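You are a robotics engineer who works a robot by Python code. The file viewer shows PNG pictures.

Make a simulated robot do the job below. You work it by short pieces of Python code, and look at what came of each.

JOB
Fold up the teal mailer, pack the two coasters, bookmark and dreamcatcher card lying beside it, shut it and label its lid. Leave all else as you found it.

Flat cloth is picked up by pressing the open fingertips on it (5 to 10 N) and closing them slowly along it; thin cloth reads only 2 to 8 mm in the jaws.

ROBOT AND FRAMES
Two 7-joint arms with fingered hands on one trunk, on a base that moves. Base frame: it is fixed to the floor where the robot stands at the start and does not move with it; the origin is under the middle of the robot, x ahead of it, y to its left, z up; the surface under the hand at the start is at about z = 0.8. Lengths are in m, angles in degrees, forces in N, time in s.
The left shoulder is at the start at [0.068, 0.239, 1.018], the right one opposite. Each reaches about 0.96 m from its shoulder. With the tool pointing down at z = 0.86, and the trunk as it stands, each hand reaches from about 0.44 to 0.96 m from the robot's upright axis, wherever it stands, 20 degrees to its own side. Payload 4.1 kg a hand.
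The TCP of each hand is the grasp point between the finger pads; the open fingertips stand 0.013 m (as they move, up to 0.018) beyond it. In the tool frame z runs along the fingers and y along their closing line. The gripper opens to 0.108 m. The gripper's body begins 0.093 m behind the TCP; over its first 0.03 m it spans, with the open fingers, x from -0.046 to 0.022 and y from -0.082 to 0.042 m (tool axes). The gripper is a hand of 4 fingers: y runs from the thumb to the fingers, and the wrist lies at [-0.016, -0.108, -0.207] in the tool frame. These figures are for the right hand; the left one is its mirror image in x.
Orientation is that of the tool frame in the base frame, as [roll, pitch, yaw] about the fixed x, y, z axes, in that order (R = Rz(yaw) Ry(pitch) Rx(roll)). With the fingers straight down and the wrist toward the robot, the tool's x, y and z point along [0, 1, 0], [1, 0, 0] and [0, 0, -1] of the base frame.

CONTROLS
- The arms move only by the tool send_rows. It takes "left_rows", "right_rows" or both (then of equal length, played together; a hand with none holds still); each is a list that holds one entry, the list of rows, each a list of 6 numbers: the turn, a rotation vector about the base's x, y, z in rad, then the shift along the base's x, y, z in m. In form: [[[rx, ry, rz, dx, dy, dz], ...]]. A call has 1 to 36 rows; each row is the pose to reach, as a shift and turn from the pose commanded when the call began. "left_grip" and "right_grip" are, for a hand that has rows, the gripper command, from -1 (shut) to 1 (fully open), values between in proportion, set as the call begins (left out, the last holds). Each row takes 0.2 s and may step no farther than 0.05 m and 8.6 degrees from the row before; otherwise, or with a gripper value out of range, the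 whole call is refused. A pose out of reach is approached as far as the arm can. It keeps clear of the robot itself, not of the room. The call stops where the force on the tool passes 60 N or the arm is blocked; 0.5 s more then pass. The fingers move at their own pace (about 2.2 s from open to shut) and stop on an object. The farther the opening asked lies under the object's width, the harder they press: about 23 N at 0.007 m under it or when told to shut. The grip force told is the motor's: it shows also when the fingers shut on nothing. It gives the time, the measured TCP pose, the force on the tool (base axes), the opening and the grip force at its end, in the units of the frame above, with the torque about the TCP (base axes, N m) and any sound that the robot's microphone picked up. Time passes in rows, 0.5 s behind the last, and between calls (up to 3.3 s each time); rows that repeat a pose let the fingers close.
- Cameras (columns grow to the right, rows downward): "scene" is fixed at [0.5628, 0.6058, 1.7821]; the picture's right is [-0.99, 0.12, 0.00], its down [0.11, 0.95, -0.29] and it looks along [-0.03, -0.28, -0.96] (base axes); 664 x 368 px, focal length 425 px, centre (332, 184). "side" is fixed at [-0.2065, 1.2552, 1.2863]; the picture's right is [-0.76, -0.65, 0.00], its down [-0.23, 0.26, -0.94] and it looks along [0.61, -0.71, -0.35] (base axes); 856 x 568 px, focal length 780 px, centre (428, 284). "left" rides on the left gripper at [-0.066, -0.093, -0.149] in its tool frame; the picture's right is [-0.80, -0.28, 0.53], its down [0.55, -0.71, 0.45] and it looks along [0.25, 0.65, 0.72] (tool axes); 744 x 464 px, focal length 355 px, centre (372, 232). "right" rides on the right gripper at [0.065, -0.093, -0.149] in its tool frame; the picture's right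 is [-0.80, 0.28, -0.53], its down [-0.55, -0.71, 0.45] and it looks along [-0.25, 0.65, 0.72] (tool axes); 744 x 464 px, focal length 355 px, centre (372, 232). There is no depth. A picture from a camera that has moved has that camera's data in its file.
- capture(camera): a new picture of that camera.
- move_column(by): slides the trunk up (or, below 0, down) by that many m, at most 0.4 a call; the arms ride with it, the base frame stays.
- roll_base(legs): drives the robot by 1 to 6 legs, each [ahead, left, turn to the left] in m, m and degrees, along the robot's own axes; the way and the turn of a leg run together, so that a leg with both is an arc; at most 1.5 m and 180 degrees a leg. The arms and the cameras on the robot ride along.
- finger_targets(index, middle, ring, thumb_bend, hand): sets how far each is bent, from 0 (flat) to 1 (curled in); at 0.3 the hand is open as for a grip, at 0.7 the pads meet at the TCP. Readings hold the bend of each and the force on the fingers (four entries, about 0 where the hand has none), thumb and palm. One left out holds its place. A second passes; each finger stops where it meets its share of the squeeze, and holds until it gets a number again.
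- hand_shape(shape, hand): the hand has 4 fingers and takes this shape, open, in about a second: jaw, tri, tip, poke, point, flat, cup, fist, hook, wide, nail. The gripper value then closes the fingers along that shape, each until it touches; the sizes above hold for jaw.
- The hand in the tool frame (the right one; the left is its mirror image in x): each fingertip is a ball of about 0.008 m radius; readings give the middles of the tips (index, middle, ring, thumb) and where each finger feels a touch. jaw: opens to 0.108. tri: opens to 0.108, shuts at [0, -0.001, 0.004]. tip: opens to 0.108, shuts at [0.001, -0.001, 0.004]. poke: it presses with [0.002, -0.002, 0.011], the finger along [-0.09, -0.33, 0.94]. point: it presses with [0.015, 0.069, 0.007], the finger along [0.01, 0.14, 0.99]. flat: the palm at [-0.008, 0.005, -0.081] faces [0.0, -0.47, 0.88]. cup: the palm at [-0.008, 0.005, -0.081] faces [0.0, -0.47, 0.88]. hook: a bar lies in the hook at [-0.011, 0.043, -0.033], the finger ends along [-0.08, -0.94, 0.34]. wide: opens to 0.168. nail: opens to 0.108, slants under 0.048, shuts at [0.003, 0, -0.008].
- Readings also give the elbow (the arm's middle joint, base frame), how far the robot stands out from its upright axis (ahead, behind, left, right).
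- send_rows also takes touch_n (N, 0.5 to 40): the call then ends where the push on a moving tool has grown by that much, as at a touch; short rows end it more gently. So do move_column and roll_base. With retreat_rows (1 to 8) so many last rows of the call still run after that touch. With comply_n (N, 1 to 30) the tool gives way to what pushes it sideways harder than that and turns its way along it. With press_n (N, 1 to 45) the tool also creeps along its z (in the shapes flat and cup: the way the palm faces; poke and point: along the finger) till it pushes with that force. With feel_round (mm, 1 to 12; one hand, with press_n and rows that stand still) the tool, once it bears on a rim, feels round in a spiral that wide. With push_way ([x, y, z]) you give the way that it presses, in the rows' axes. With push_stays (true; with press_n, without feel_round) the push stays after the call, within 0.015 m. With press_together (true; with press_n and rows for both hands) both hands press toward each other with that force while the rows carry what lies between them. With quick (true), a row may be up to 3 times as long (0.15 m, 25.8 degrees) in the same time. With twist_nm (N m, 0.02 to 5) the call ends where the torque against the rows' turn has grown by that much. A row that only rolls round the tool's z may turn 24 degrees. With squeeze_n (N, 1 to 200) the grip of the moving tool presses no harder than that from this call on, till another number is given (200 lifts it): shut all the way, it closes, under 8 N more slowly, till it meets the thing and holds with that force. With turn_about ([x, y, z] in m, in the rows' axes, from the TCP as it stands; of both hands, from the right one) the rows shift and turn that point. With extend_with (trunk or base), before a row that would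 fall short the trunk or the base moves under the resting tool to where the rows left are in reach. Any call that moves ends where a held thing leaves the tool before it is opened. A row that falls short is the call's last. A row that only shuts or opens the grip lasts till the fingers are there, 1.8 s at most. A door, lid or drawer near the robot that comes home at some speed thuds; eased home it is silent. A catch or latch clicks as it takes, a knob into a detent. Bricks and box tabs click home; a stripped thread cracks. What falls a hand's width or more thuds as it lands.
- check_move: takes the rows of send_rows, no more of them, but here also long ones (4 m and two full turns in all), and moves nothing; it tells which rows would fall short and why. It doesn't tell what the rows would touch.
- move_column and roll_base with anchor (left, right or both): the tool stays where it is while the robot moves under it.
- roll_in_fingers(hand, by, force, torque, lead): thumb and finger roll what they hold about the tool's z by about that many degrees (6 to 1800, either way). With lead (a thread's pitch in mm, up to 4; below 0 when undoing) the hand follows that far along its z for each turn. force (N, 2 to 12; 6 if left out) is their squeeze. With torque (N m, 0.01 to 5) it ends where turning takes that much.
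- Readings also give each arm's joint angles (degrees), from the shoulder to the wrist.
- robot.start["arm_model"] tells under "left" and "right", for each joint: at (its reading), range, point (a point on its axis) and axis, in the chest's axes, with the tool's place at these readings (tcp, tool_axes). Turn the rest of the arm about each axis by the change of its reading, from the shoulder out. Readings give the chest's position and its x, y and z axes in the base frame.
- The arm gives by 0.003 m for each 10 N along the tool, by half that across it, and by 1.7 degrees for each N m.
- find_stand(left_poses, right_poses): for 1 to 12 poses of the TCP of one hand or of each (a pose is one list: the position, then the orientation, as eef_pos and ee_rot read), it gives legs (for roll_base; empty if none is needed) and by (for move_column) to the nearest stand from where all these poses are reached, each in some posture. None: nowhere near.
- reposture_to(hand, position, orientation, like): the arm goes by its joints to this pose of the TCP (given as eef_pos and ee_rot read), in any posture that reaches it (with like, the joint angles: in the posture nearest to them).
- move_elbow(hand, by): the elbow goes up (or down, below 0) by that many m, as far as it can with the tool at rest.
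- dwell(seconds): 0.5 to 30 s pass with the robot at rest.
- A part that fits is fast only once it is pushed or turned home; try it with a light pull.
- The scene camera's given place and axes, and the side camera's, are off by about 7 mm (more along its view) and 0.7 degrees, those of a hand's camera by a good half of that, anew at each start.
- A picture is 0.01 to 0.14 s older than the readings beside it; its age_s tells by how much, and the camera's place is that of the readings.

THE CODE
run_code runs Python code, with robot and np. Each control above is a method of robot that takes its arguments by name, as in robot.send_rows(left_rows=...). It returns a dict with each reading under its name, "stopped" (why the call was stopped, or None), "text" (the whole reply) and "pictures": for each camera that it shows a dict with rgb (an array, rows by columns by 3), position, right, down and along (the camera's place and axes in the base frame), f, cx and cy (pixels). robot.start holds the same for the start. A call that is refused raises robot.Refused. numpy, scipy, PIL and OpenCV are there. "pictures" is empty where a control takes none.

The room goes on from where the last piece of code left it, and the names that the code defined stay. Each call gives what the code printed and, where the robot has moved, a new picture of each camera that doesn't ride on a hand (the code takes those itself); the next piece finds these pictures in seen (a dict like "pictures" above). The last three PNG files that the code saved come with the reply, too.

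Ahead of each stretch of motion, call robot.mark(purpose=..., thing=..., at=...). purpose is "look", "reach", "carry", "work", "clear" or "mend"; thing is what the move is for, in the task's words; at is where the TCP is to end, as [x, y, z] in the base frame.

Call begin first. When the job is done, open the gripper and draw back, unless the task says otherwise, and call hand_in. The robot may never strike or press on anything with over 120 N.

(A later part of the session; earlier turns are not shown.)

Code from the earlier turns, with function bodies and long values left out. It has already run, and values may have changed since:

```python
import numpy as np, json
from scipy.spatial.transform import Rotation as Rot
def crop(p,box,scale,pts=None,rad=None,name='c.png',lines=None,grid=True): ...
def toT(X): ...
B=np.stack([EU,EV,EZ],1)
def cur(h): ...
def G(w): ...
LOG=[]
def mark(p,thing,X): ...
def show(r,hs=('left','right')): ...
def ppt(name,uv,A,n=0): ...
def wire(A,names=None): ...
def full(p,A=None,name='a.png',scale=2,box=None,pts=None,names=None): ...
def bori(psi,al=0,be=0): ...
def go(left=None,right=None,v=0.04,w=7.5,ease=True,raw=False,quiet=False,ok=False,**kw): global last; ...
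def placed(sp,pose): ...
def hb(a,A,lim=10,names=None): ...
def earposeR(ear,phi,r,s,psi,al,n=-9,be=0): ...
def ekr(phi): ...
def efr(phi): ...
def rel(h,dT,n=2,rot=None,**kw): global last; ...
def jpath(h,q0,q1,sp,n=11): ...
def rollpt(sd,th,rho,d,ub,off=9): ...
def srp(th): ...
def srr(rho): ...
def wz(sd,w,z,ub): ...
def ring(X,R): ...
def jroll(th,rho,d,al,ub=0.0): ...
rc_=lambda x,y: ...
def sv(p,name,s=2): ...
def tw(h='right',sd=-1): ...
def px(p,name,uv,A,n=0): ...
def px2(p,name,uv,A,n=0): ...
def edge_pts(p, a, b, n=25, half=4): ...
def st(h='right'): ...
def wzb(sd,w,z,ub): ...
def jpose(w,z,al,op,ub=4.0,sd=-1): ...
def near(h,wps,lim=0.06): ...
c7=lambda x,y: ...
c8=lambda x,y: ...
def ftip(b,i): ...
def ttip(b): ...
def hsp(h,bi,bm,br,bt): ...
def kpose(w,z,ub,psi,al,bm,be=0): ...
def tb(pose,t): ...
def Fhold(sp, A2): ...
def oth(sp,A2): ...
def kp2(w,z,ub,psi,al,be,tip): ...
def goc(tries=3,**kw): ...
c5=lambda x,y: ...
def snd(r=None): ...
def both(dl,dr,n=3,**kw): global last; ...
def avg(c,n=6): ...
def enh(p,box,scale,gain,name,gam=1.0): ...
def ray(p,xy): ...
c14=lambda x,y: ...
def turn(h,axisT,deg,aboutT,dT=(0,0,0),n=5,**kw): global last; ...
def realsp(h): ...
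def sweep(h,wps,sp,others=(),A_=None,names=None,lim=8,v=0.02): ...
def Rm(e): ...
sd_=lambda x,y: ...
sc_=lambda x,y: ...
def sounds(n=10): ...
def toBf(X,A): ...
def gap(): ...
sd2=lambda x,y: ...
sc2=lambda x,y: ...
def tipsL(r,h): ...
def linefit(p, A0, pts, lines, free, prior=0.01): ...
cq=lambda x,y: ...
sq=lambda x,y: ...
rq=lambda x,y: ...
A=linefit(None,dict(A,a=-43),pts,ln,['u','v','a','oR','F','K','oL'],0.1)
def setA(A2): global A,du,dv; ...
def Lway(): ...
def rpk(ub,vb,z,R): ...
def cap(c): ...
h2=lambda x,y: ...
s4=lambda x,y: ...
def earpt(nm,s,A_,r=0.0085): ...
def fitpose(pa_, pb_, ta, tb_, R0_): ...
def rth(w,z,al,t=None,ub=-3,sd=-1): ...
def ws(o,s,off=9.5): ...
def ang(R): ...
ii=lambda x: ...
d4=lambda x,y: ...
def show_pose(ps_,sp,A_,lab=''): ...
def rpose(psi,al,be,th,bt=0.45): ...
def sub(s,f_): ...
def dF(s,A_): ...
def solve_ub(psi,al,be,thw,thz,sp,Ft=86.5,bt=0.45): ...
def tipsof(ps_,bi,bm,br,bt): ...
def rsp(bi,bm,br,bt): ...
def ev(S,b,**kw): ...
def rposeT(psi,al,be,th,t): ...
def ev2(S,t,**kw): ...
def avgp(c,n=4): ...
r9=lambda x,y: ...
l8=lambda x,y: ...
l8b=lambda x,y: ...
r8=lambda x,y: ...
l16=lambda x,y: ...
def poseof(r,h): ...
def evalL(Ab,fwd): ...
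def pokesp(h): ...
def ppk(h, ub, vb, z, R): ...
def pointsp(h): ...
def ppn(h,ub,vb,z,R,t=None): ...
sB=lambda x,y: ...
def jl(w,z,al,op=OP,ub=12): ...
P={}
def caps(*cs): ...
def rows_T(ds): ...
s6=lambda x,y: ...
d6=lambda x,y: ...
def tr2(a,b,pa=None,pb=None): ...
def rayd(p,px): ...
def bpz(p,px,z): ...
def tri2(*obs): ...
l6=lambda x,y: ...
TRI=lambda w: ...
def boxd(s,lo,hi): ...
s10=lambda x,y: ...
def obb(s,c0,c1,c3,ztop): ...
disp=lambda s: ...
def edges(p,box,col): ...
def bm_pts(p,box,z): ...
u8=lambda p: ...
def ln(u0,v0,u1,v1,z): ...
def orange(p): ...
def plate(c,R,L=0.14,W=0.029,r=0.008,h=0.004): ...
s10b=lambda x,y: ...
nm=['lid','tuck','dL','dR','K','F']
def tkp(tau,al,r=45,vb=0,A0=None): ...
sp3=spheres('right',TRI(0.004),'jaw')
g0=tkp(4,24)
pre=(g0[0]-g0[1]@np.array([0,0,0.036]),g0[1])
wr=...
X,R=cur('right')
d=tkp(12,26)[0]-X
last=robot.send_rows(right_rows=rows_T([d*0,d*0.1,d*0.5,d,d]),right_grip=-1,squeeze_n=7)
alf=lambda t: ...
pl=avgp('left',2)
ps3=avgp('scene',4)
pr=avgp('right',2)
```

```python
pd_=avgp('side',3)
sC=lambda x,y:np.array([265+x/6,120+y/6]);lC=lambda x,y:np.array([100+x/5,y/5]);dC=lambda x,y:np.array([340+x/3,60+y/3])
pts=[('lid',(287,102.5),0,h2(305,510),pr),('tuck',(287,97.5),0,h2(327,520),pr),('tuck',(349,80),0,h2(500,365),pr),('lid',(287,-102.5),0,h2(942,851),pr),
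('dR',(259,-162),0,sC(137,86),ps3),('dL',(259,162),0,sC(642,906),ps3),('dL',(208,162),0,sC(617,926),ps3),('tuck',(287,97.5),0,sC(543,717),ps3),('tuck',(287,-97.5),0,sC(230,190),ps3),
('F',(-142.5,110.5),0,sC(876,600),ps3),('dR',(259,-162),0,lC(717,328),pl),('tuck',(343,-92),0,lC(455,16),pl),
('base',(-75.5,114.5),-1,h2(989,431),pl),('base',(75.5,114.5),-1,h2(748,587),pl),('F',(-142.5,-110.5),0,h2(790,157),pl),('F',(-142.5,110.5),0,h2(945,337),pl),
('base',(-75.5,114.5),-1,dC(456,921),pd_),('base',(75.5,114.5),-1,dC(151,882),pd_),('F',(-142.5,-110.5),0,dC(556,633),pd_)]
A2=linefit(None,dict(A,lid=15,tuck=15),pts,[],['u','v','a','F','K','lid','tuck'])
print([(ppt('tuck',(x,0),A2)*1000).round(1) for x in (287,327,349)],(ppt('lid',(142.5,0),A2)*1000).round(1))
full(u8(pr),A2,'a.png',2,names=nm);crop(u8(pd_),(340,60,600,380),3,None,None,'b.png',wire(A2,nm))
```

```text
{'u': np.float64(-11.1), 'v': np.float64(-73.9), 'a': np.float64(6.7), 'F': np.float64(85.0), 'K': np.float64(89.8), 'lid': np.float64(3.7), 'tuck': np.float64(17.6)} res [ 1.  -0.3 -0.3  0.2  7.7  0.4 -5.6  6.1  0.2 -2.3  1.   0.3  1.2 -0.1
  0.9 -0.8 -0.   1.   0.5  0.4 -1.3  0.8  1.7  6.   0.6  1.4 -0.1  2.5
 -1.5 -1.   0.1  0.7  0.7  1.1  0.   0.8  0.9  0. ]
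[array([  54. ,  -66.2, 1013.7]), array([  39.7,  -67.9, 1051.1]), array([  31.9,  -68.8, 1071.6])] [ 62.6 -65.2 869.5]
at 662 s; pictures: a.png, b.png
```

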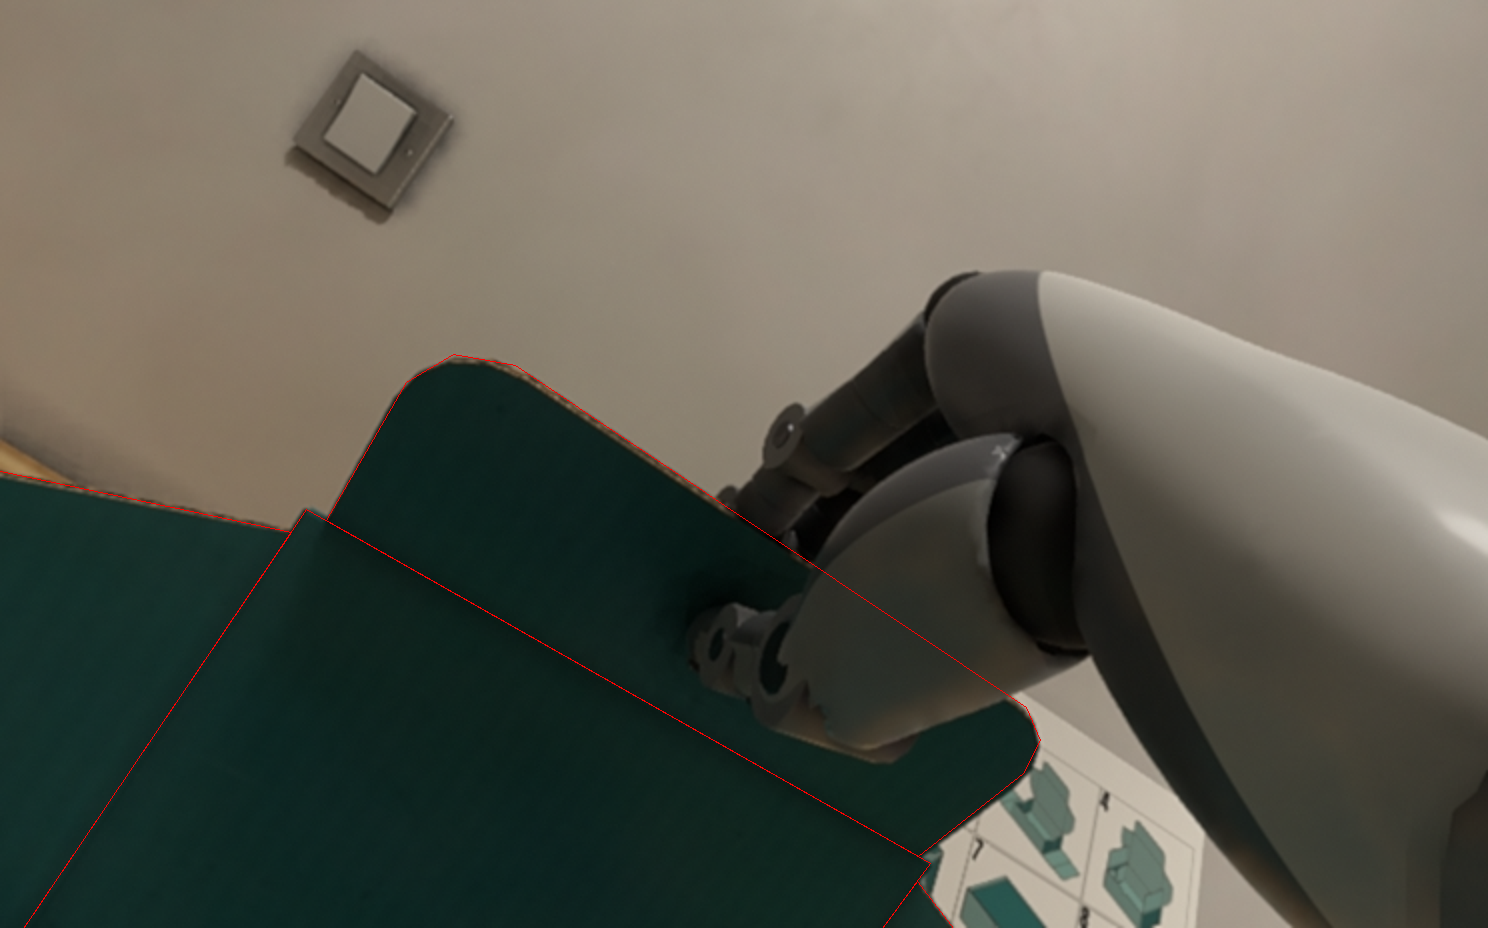

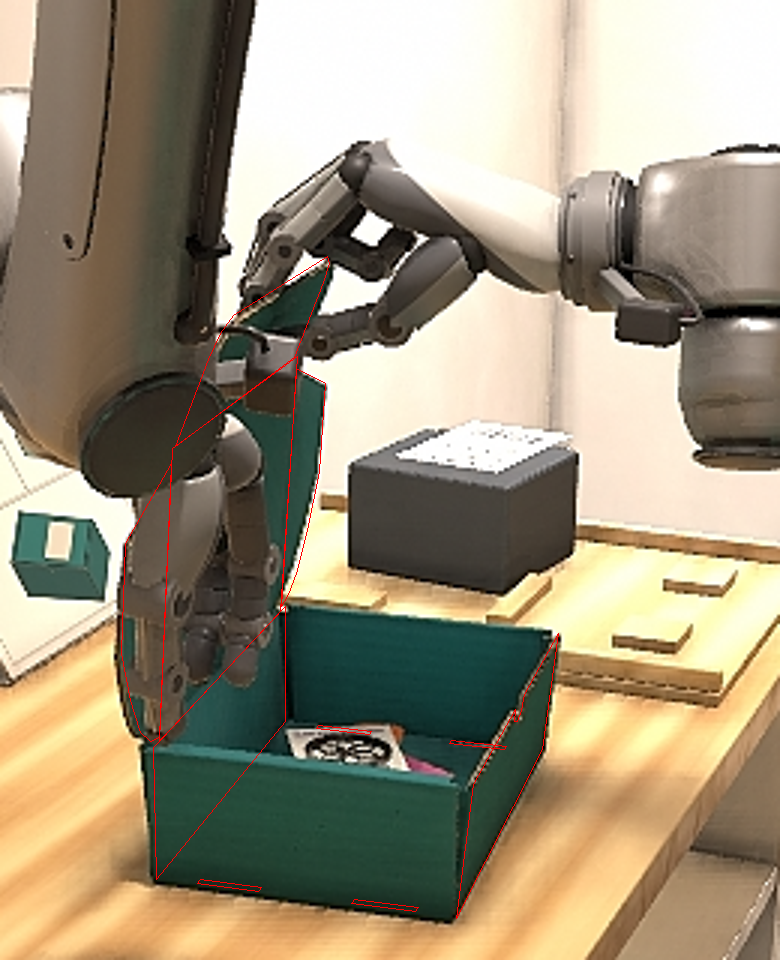

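```python
cmd=tkp(55,alf(55))
def rows_from(cmd,poses): return [[[float(x) for x in np.r_[B@Rot.from_matrix(R_@cmd[1].T).as_rotvec(),B@(p_-cmd[0])]] for p_,R_ in poses]]
setA(A2)
A3=dict(A,K=89,lid=3.5)
al2=lambda t:np.interp(t,[20,35,50,70,90,108],[50,52,56,63,72,80])
W=[tkp(t,al2(t),37,0,A3) for t in (27,34,42,51,60,68)]
print([(w_[0]*1000).round() for w_ in W],(cmd[0]*1000).round())
last=robot.send_rows(right_rows=rows_from(cmd,W));LOG.append(last);show(last,('right',));cmd=W[-1]
caps();full(P['right'],dict(A3,tuck=68),'a.png',2,names=nm);crop(P['side'],(340,60,600,380),3,None,None,'b.png',wire(dict(A3,tuck=68),nm))
```

```text
[array([  37.,  -68., 1048.]), array([  33.,  -69., 1046.]), array([  29.,  -69., 1042.]), array([  25.,  -70., 1038.]), array([  22.,  -70., 1033.]), array([  20.,  -70., 1028.])] [  41.  -65. 1044.]
t 663.9 stopped: None
  right T [  17.4  -71.  1035.1] rot [117.4, -0.2, 113.5] F [-3.8  0.8 10.8] w 0.0026 ff [5.7, 5.4, 0.1, 0.1, 6.3, 0.0] q [19.4, 27.8, -50.6, 113.3, -61.0, -54.3, 83.6]
     touch T [[-0.9, -61.9, 1061.2], [21.6, -79.1, 1035.3], None, [19.7, -70.4, 1031.5]]
at 664 s; pictures: scene, side, a.png, b.png
```

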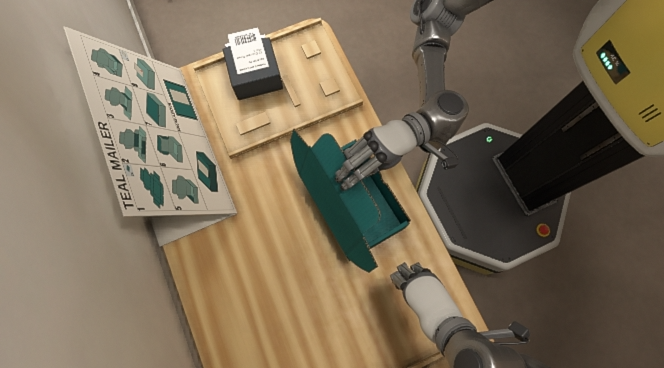

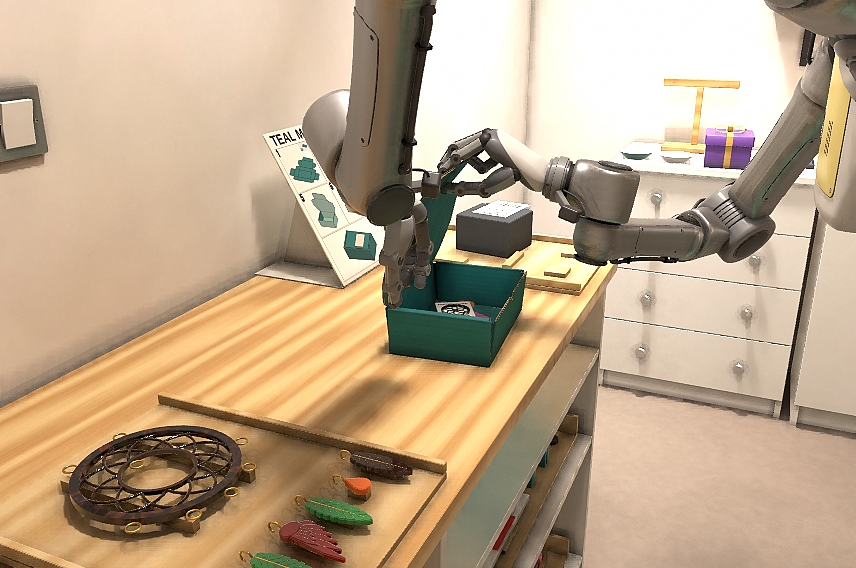

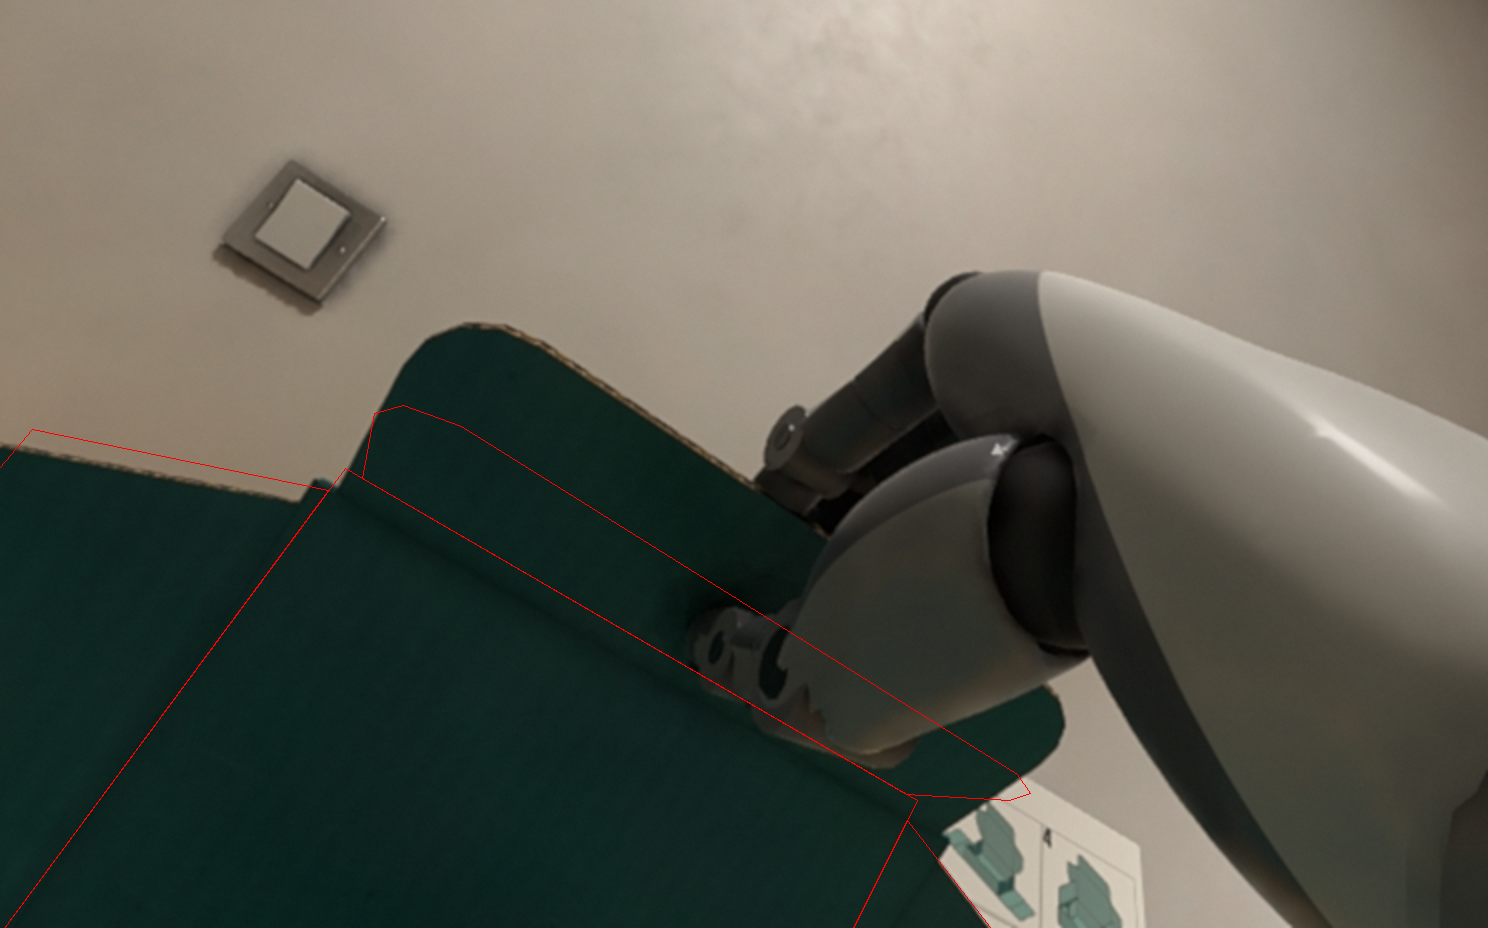

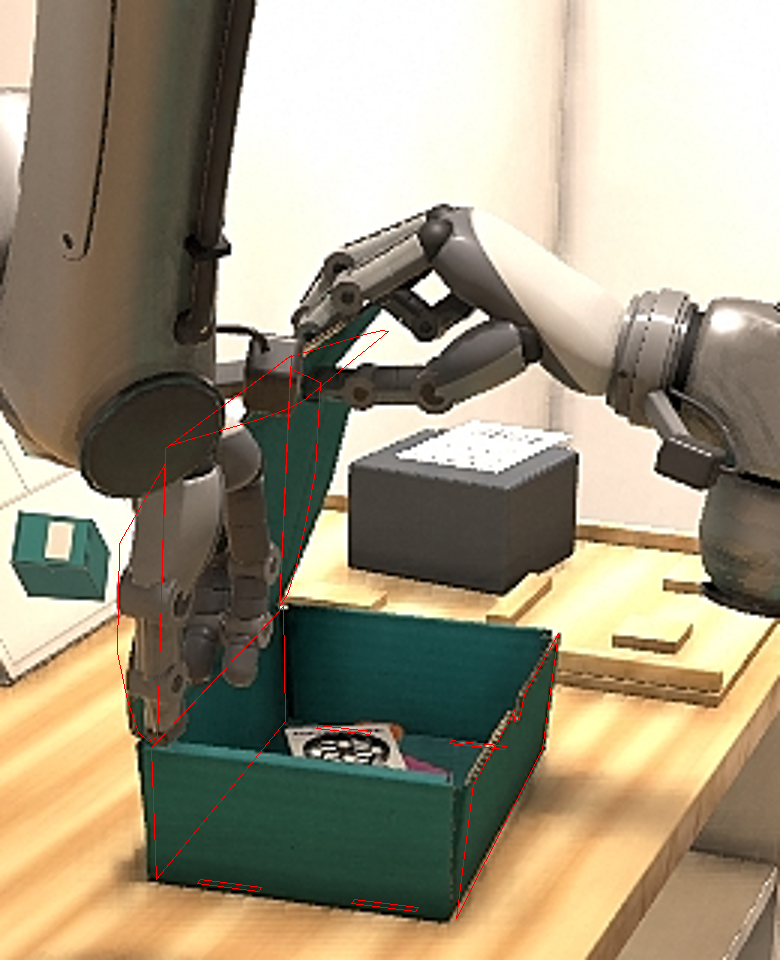

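```python
pl=avgp('left',2);ps3=avgp('scene',4);pd_=avgp('side',3);pr=avgp('right',2)
pts=[('lid',(287,102.5),0,h2(316,481),pr),('tuck',(287,97.5),0,h2(338,489),pr),('tuck',(349,80),0,h2(514,330),pr),('lid',(287,-102.5),0,h2(950,838),pr),('dL',(280,102.5),0,h2(300,502),pr),
('base',(-75.5,114.5),-1,dC(453,920),pd_),('base',(75.5,114.5),-1,dC(148,880),pd_),('F',(-142.5,-110.5),0,dC(553,632),pd_)]
A2=linefit(None,dict(A,lid=10,tuck=25),pts,[],['u','K','lid','tuck'])
C=ppt('tuck',(287,0),A2);H=ppt('lid',(142.5,0),A2);X,R=cur('right')
r=robot.capture(camera='scene')
F=np.array(last['right_contact_force'])@B;Tq=np.array(last['right_wrist_torque'])@B
print(C,H,F,Tq,'M crease',Tq+np.cross(X-C,F),'M hinge',Tq+np.cross(X-H,F))
for r in LOG[20:75]:
    print(r['time'],[ (h[0],r[h+'_shape'],(np.array(r[h+'_contact_force'])@B).round(1).tolist(),max(r[h+'_finger forces'])) for h in ('left','right')])
enh(ps3,(265,120,425,290),6,1.1,'b.png');enh(pl,(100,0,400,200),4,1.3,'c.png');full(u8(pr),A2,'a.png',2,names=nm)
```

```text
{'u': np.float64(-9.4), 'K': np.float64(85.0), 'lid': np.float64(18.6), 'tuck': np.float64(27.1)} res [ 1.  -1.2  0.1  0.5  5.8  3.4  0.5  1.1  0.5  0.6  0.5  1.3 -0.1  1.3
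  0.9  0.2]
[ 0.03627206 -0.06852229  1.00968918] [ 0.07002083 -0.06453498  0.86924214] [-3.81944034  0.84372714 10.8       ] [-0.03132607  0.10353105  0.04      ] M crease [-0.07957505  0.21065337  0.01456795] M hinge [-0.24113699  0.03871103 -0.0291361 ]
45.2 [('l', 'nail', [-2.2, -2.2, 11.6], 7.7), ('r', 'nail', [-0.8, -0.7, 0.2], 0.1)]
48.7 [('l', 'nail', [-1.7, 0.9, 5.0], 5.7), ('r', 'nail', [0.1, 0.1, 0.5], 0.1)]
49.8 [('l', 'nail', [-3.1, 0.0, 13.4], 12.8), ('r', 'nail', [-0.4, -0.8, 0.4], 0.1)]
53.9 [('l', 'nail', [-2.3, 2.9, 12.1], 12.0), ('r', 'nail', [0.6, 0.7, -0.6], 0.1)]
55.7 [('l', 'nail', [1.6, -0.5, 3.1], 2.4), ('r', 'nail', [0.2, -0.6, 0.6], 0.1)]
57.1 [('l', 'nail', [-2.3, 1.0, 13.7], 9.9), ('r', 'nail', [-0.7, 0.9, 0.9], 0.1)]
61.0 [('l', 'nail', [6.0, 0.4, 11.2], 6.9), ('r', 'nail', [-6.0, -4.9, -2.3], 8.7)]
63.0 [('l', 'nail', [0.0, 0.4, 0.8], 0.1), ('r', 'nail', [0.2, -0.6, -1.2], 0.5)]
64.5 [('l', 'nail', [-1.2, 0.8, 2.1], 2.8), ('r', 'nail', [0.1, -0.4, -0.6], 1.2)]
66.2 [('l', 'nail', [-9.0, 4.0, 28.9], 25.5), ('r', 'nail', [1.1, -1.1, -3.5], 3.5)]
67.9 [('l', 'nail', [-5.0, 4.0, 26.8], 25.2), ('r', 'nail', [-2.4, -2.5, -1.8], 4.8)]
69.6 [('l', 'nail', [-3.7, 2.8, 26.4], 23.5), ('r', 'nail', [-2.4, -2.6, -0.7], 4.0)]
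70.9 [('l', 'nail', [-3.8, 1.8, 26.6], 21.1), ('r', 'nail', [-2.2, -0.4, -0.1], 1.9)]
72.9 [('l', 'nail', [-4.8, 3.9, 26.4], 18.7), ('r', 'nail', [-1.1, -0.5, -0.1], 0.7)]
74.4 [('l', 'nail', [-5.5, -5.0, 22.2], 11.2), ('r', 'nail', [-0.0, -0.1, -0.6], 0.2)]
75.9 [('l', 'nail', [-7.0, -5.6, 24.4], 15.3), ('r', 'nail', [0.9, 0.1, 0.1], 0.2)]
78.2 [('l', 'nail', [-4.2, -0.6, 23.8], 17.1), ('r', 'nail', [-5.2, -5.4, 4.9], 9.2)]
81.3 [('l', 'nail', [-4.0, -1.5, 23.6], 14.9), ('r', 'nail', [-2.9, -1.3, 9.8], 9.5)]
82.9 [('l', 'nail', [-6.1, -1.6, 25.4], 15.7), ('r', 'nail', [-1.8, -0.8, -0.5], 1.3)]
84.0 [('l', 'nail', [-6.2, -2.3, 25.2], 15.9), ('r', 'nail', [-0.0, -0.4, -0.4], 0.1)]
87.1 [('l', 'nail', [-0.5, 0.0, 0.5], 0.1), ('r', 'nail', [0.4, 1.4, -0.5], 0.1)]
88.0 [('l', 'flat', [-0.0, -0.7, 0.8], 0.1), ('r', 'nail', [-0.2, 0.5, 0.1], 0.1)]
88.9 [('l', 'flat', [0.0, -0.9, -0.2], 0.1), ('r', 'jaw', [0.9, -0.1, 0.9], 0.1)]
90.7 [('l', 'flat', [0.3, -0.3, 0.6], 0.1), ('r', 'jaw', [-0.2, 0.9, 0.7], 0.1)]
92.4 [('l', 'flat', [1.0, -1.0, 0.0], 0.1), ('r', 'jaw', [0.2, -0.3, 0.5], 8.5)]
94.5 [('l', 'flat', [-0.3, -0.2, 0.4], 0.1), ('r', 'jaw', [-0.2, -0.0, 0.3], 14.4)]
97.0 [('l', 'flat', [-0.5, 1.6, -0.6], 0.9), ('r', 'jaw', [0.1, 0.1, 0.1], 16.2)]
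99.2 [('l', 'flat', [-0.1, 1.2, -0.7], 1.0), ('r', 'jaw', [-1.3, -3.2, 9.4], 13.6)]
100.7 [('l', 'flat', [0.2, -0.3, -0.1], 1.0), ('r', 'jaw', [-1.2, 0.2, 2.1], 12.2)]
103.1 [('l', 'flat', [-0.7, -0.6, 0.8], 0.1), ('r', 'jaw', [-0.0, -0.5, -0.3], 12.2)]
105.7 [('l', 'flat', [-0.5, 0.8, 0.1], 0.4), ('r', 'jaw', [1.5, -0.1, -1.0], 13.1)]
108.0 [('l', 'flat', [0.1, 0.4, -0.4], 0.5), ('r', 'jaw', [0.3, 1.8, 0.7], 13.9)]
109.1 [('l', 'flat', [0.5, -0.5, -0.2], 0.3), ('r', 'jaw', [-0.4, 0.0, -0.2], 0.1)]
111.6 [('l', 'flat', [-0.6, -0.2, -1.1], 0.6), ('r', 'jaw', [-0.9, -0.6, 1.4], 0.7)]
113.7 [('l', 'flat', [-0.4, 1.7, -4.1], 4.4), ('r', 'jaw', [-4.4, -3.8, 27.3], 26.3)]
116.0 [('l', 'flat', [2.0, 1.1, -0.5], 2.2), ('r', 'jaw', [-2.2, -4.0, 28.0], 28.5)]
117.3 [('l', 'flat', [1.3, 1.4, 0.8], 1.5), ('r', 'jaw', [-1.8, -4.7, 31.6], 31.1)]
120.6 [('l', 'flat', [-0.6, 0.4, 0.4], 0.1), ('r', 'jaw', [-1.6, -3.1, 30.6], 30.0)]
121.8 [('l', 'fingers', [0.1, 0.3, 1.0], 0.1), ('r', 'jaw', [-1.8, -3.9, 31.6], 30.9)]
123.3 [('l', 'fingers', [0.3, -0.2, 0.2], 0.1), ('r', 'jaw', [-0.9, -2.9, 30.6], 29.9)]
127.7 [('l', 'fingers', [-0.9, 0.4, 0.7], 0.5), ('r', 'jaw', [-0.6, -3.9, 29.5], 29.4)]
130.2 [('l', 'fingers', [0.2, 0.3, 1.0], 0.1), ('r', 'jaw', [-0.1, -4.5, 31.8], 31.4)]
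132.9 [('l', 'fingers', [0.4, 0.3, 0.0], 0.5), ('r', 'jaw', [-1.2, -3.7, 31.2], 30.8)]
136.3 [('l', 'fingers', [-0.2, 0.8, 0.0], 0.1), ('r', 'jaw', [-1.0, -5.0, 31.2], 31.5)]
138.7 [('l', 'fingers', [-1.1, 0.6, -0.8], 1.2), ('r', 'jaw', [-1.2, -4.6, 30.9], 31.4)]
141.1 [('l', 'fingers', [-0.0, 2.0, -0.9], 1.4), ('r', 'jaw', [-0.8, -5.3, 30.9], 30.9)]
143.4 [('l', 'fingers', [-0.5, -0.4, -0.2], 0.1), ('r', 'jaw', [-0.2, -3.7, 30.0], 30.0)]
144.3 [('l', 'jaw', [-0.1, 0.4, 0.1], 0.1), ('r', 'jaw', [-1.8, -3.5, 29.8], 29.9)]
147.5 [('l', 'jaw', [-0.0, -0.8, 0.2], 0.0), ('r', 'jaw', [-0.0, -3.5, 28.9], 29.5)]
148.2 [('l', 'jaw', [-0.9, 0.6, -0.6], 0.1), ('r', 'jaw', [0.5, -3.6, 29.9], 29.9)]
149.3 [('l', 'jaw', [-0.1, -0.2, 0.6], 1.0), ('r', 'jaw', [0.3, -3.1, 30.1], 29.9)]
152.8 [('l', 'jaw', [1.8, 0.2, -0.3], 19.9), ('r', 'jaw', [-0.1, -3.1, 30.5], 29.8)]
154.7 [('l', 'jaw', [-0.1, -0.6, 2.3], 19.6), ('r', 'jaw', [-0.8, -0.3, 0.0], 0.0)]
156.8 [('l', 'jaw', [-0.4, -1.2, 1.1], 19.7), ('r', 'jaw', [0.6, 2.1, -0.6], 7.4)]
160.1 [('l', 'jaw', [-1.8, -0.7, 2.1], 18.6), ('r', 'jaw', [2.8, 1.3, -0.2], 7.0)]
at 664 s; pictures: b.png, c.png, a.png
```

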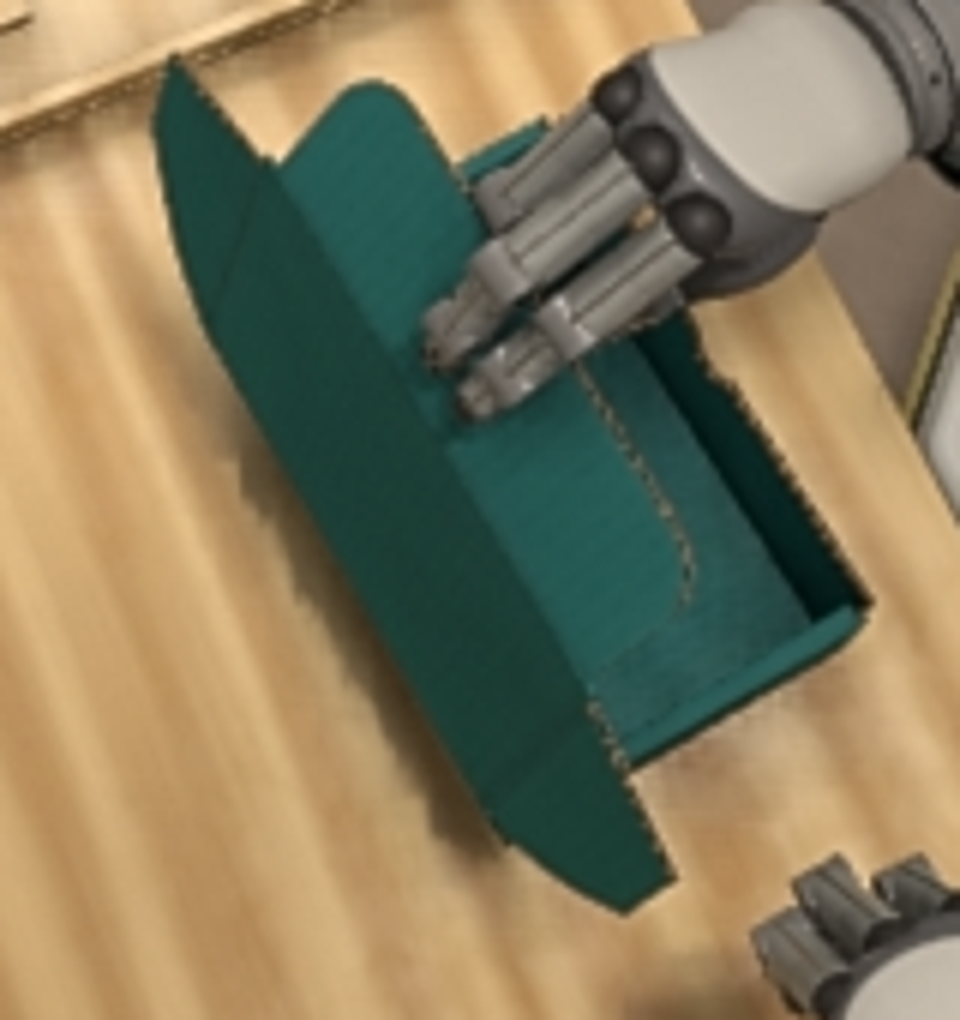

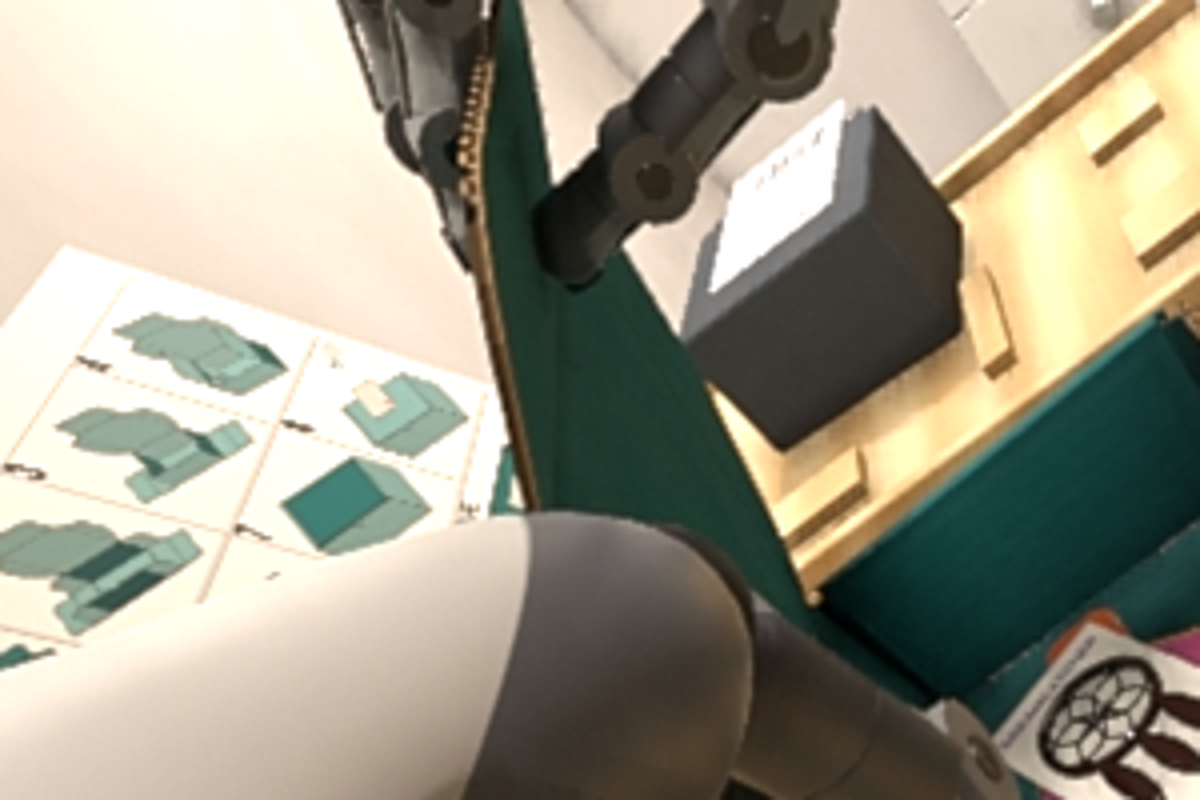

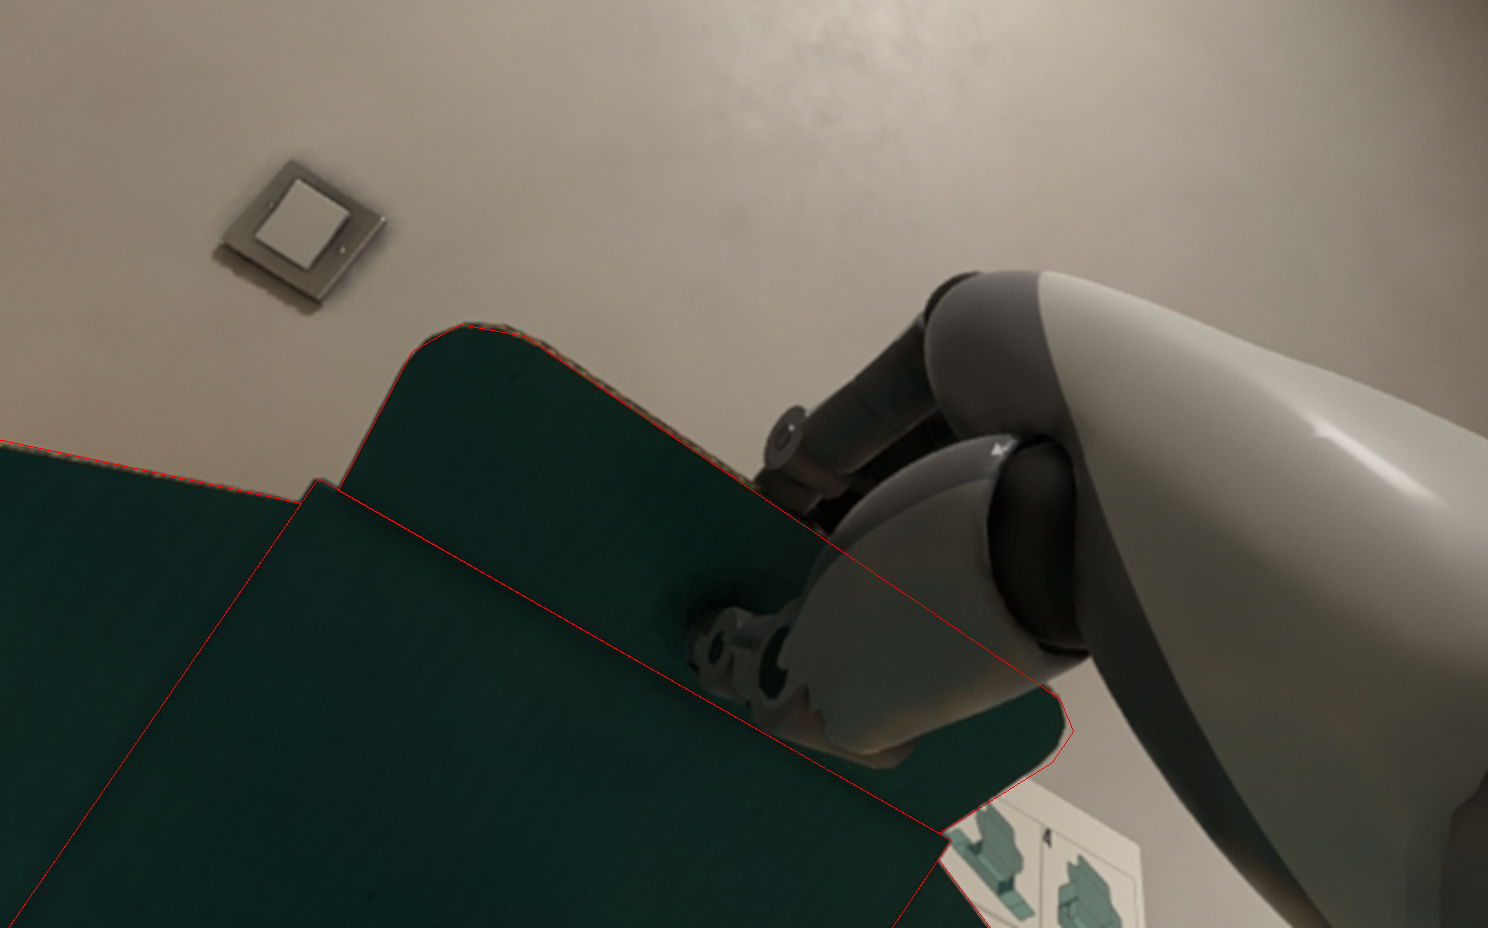

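```python
setA(A2)
A3=dict(A,lid=17.5)
X,R=cur('right');print('r now',np.linalg.norm((X+R@np.array([0,0,0.0035])-C)[[0,2]]))
W=[tkp(t,a_,28,0,A3) for t,a_ in ((33,66),(39,71),(45,76),(51,80),(57,83),(62,85))]
W=[(w_[0]+[0,0,-0.003],w_[1]) for w_ in W]
print([(w_[0]*1000).round() for w_ in W],(cmd[0]*1000).round())
print(hb(placed(sp3,tkp(105,90,28,0,A3)),dict(A3,tuck=105),30))
print(robot.check_move(right_rows=rows_from(cmd,W+[tkp(85,88,28,0,A3),tkp(105,90,28,0,A3)]))['text'])
last=robot.send_rows(right_rows=rows_from(cmd,W),right_grip=-1,squeeze_n=15);LOG.append(last);show(last,('right',));cmd=W[-1]
print(last['right_wrist_torque'])
caps();full(P['right'],dict(A3,tuck=62),'a.png',2,names=nm);crop(P['side'],(340,60,600,380),3,None,None,'b.png',wire(dict(A3,tuck=62),nm))
```

```text
r now 0.02857800628636654
[array([  16.,  -71., 1028.]), array([  14.,  -71., 1026.]), array([  12.,  -71., 1023.]), array([  11.,  -72., 1020.]), array([   9.,  -72., 1018.]), array([   9.,  -72., 1015.])] [  20.  -70. 1028.]
{'lid': (16, 'i3'), 'tuck': (0, 't3')}
every row is in reach
right fingertips at the last pose, as now bent (base frame): [[0.495, 0.395, 1.006], [0.504, 0.378, 1.005], [0.441, 0.331, 0.994], [0.496, 0.387, 0.99]]
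t 665.6 stopped: None
  right T [   4.7  -71.8 1021.5] rot [94.7, 0.1, 114.0] F [-2.8 -1.2 10.3] w 0.0034 ff [7.7, 10.7, 0.0, 0.0, 10.4, 0.1] q [19.1, 29.7, -52.5, 97.7, -100.3, -58.2, 120.6]
     touch T [[6.0, -63.4, 1022.8], [9.6, -83.9, 1023.0], None, [8.3, -70.3, 1019.2]]
[-0.06, -0.02, 0.08]
at 666 s; pictures: scene, side, a.png, b.png
```

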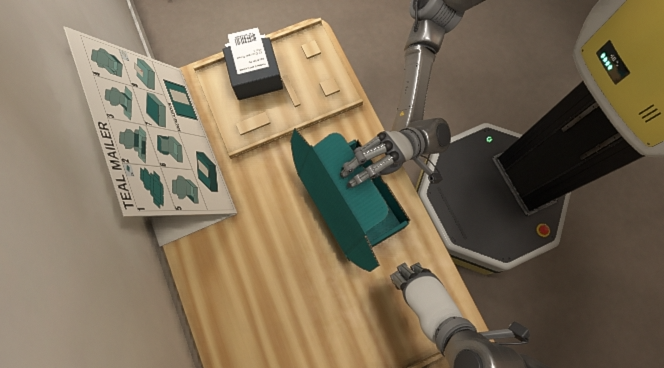

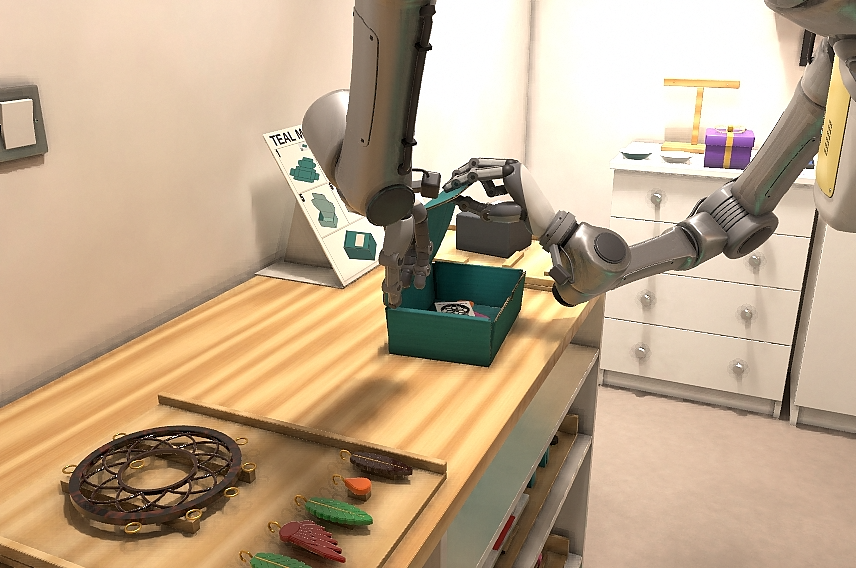

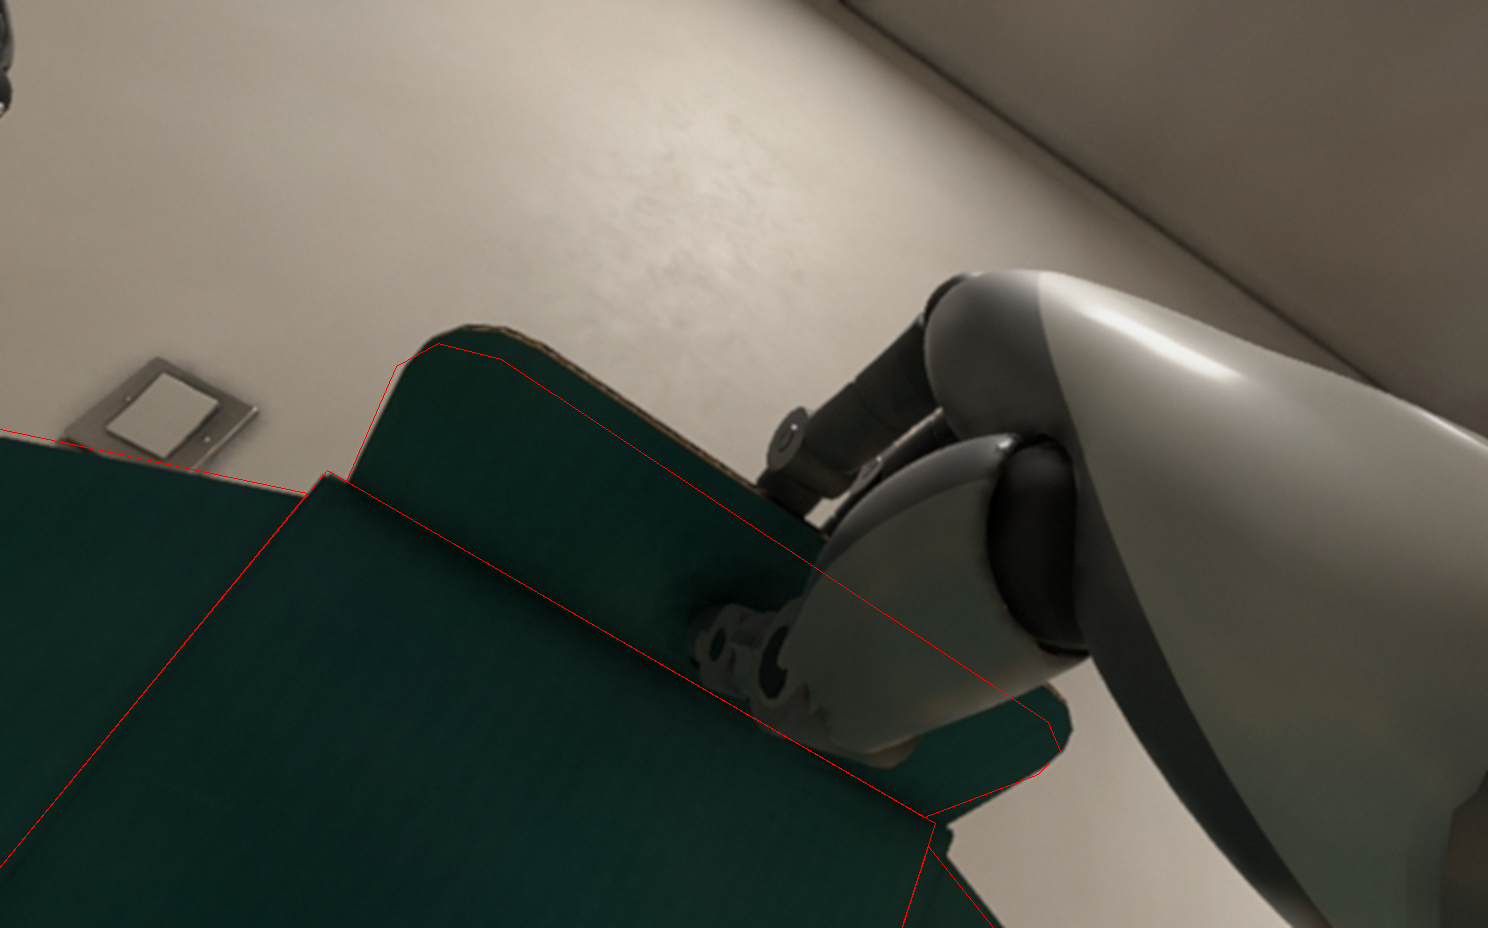

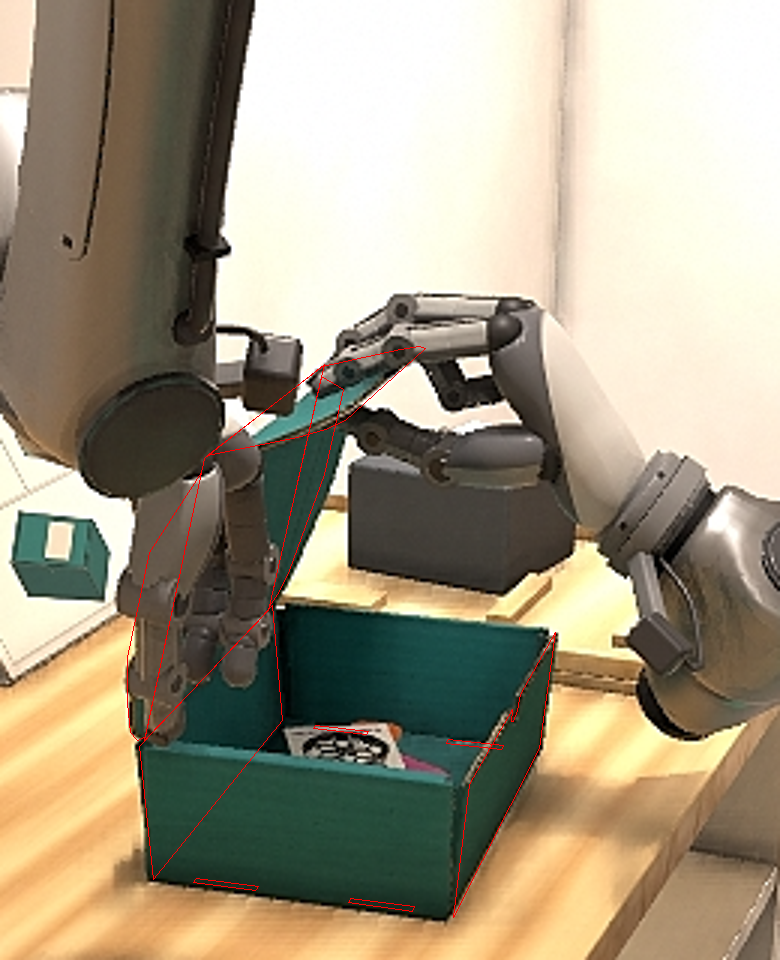

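```python
pd_=P['side'];d=rayd(pd_,dC(690,738));o=toT(np.asarray(pd_['position']));dT=d@B
for vv in (-0.05,-0.09,-0.13): print(o+dT*(vv-o[1])/dT[1])
W=[tkp(t,a_,30,0,A3) for t,a_ in ((66,85),(75,85),(84,85),(93,85),(101,85),(106,85))]
W=[(w_[0]+[0.001,0,-0.006],w_[1]) for w_ in W]
print([(w_[0]*1000).round() for w_ in W],(cmd[0]*1000).round())
last=robot.send_rows(right_rows=rows_from(cmd,W),right_grip=-1,squeeze_n=7);LOG.append(last);show(last,('right',));cmd=W[-1]
print(last['right_wrist_torque'])
caps();full(P['left'],dict(A3,tuck=106),'a.png',2,names=nm);crop(P['side'],(340,60,600,380),3,None,None,'b.png',wire(dict(A3,tuck=106),nm))
```

```text
[-0.18420876 -0.05        0.87703729]
[-0.17535246 -0.09        0.86111454]
[-0.16649616 -0.13        0.84519179]
[array([   7.,  -72., 1011.]), array([   7.,  -72., 1006.]), array([   7.,  -72., 1001.]), array([  8., -72., 997.]), array([  9., -72., 993.]), array([ 10., -72., 990.])] [   9.  -72. 1015.]
t 667.3 stopped: None
  right T [ 10.  -72.8 998.6] rot [93.9, -0.2, 113.6] F [-3.3 -4.  15.3] w 0.0019 ff [6.6, 14.3, 0.1, 0.0, 4.4, 0.1] q [19.2, 29.1, -53.6, 93.3, -103.2, -60.6, 125.0]
     touch T [[15.9, -61.7, 1003.1], [22.7, -77.0, 1005.5], None, [-15.5, -74.9, 986.9]]
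[0.16, -0.36, -0.1]
at 667 s; pictures: scene, side, a.png, b.png
```

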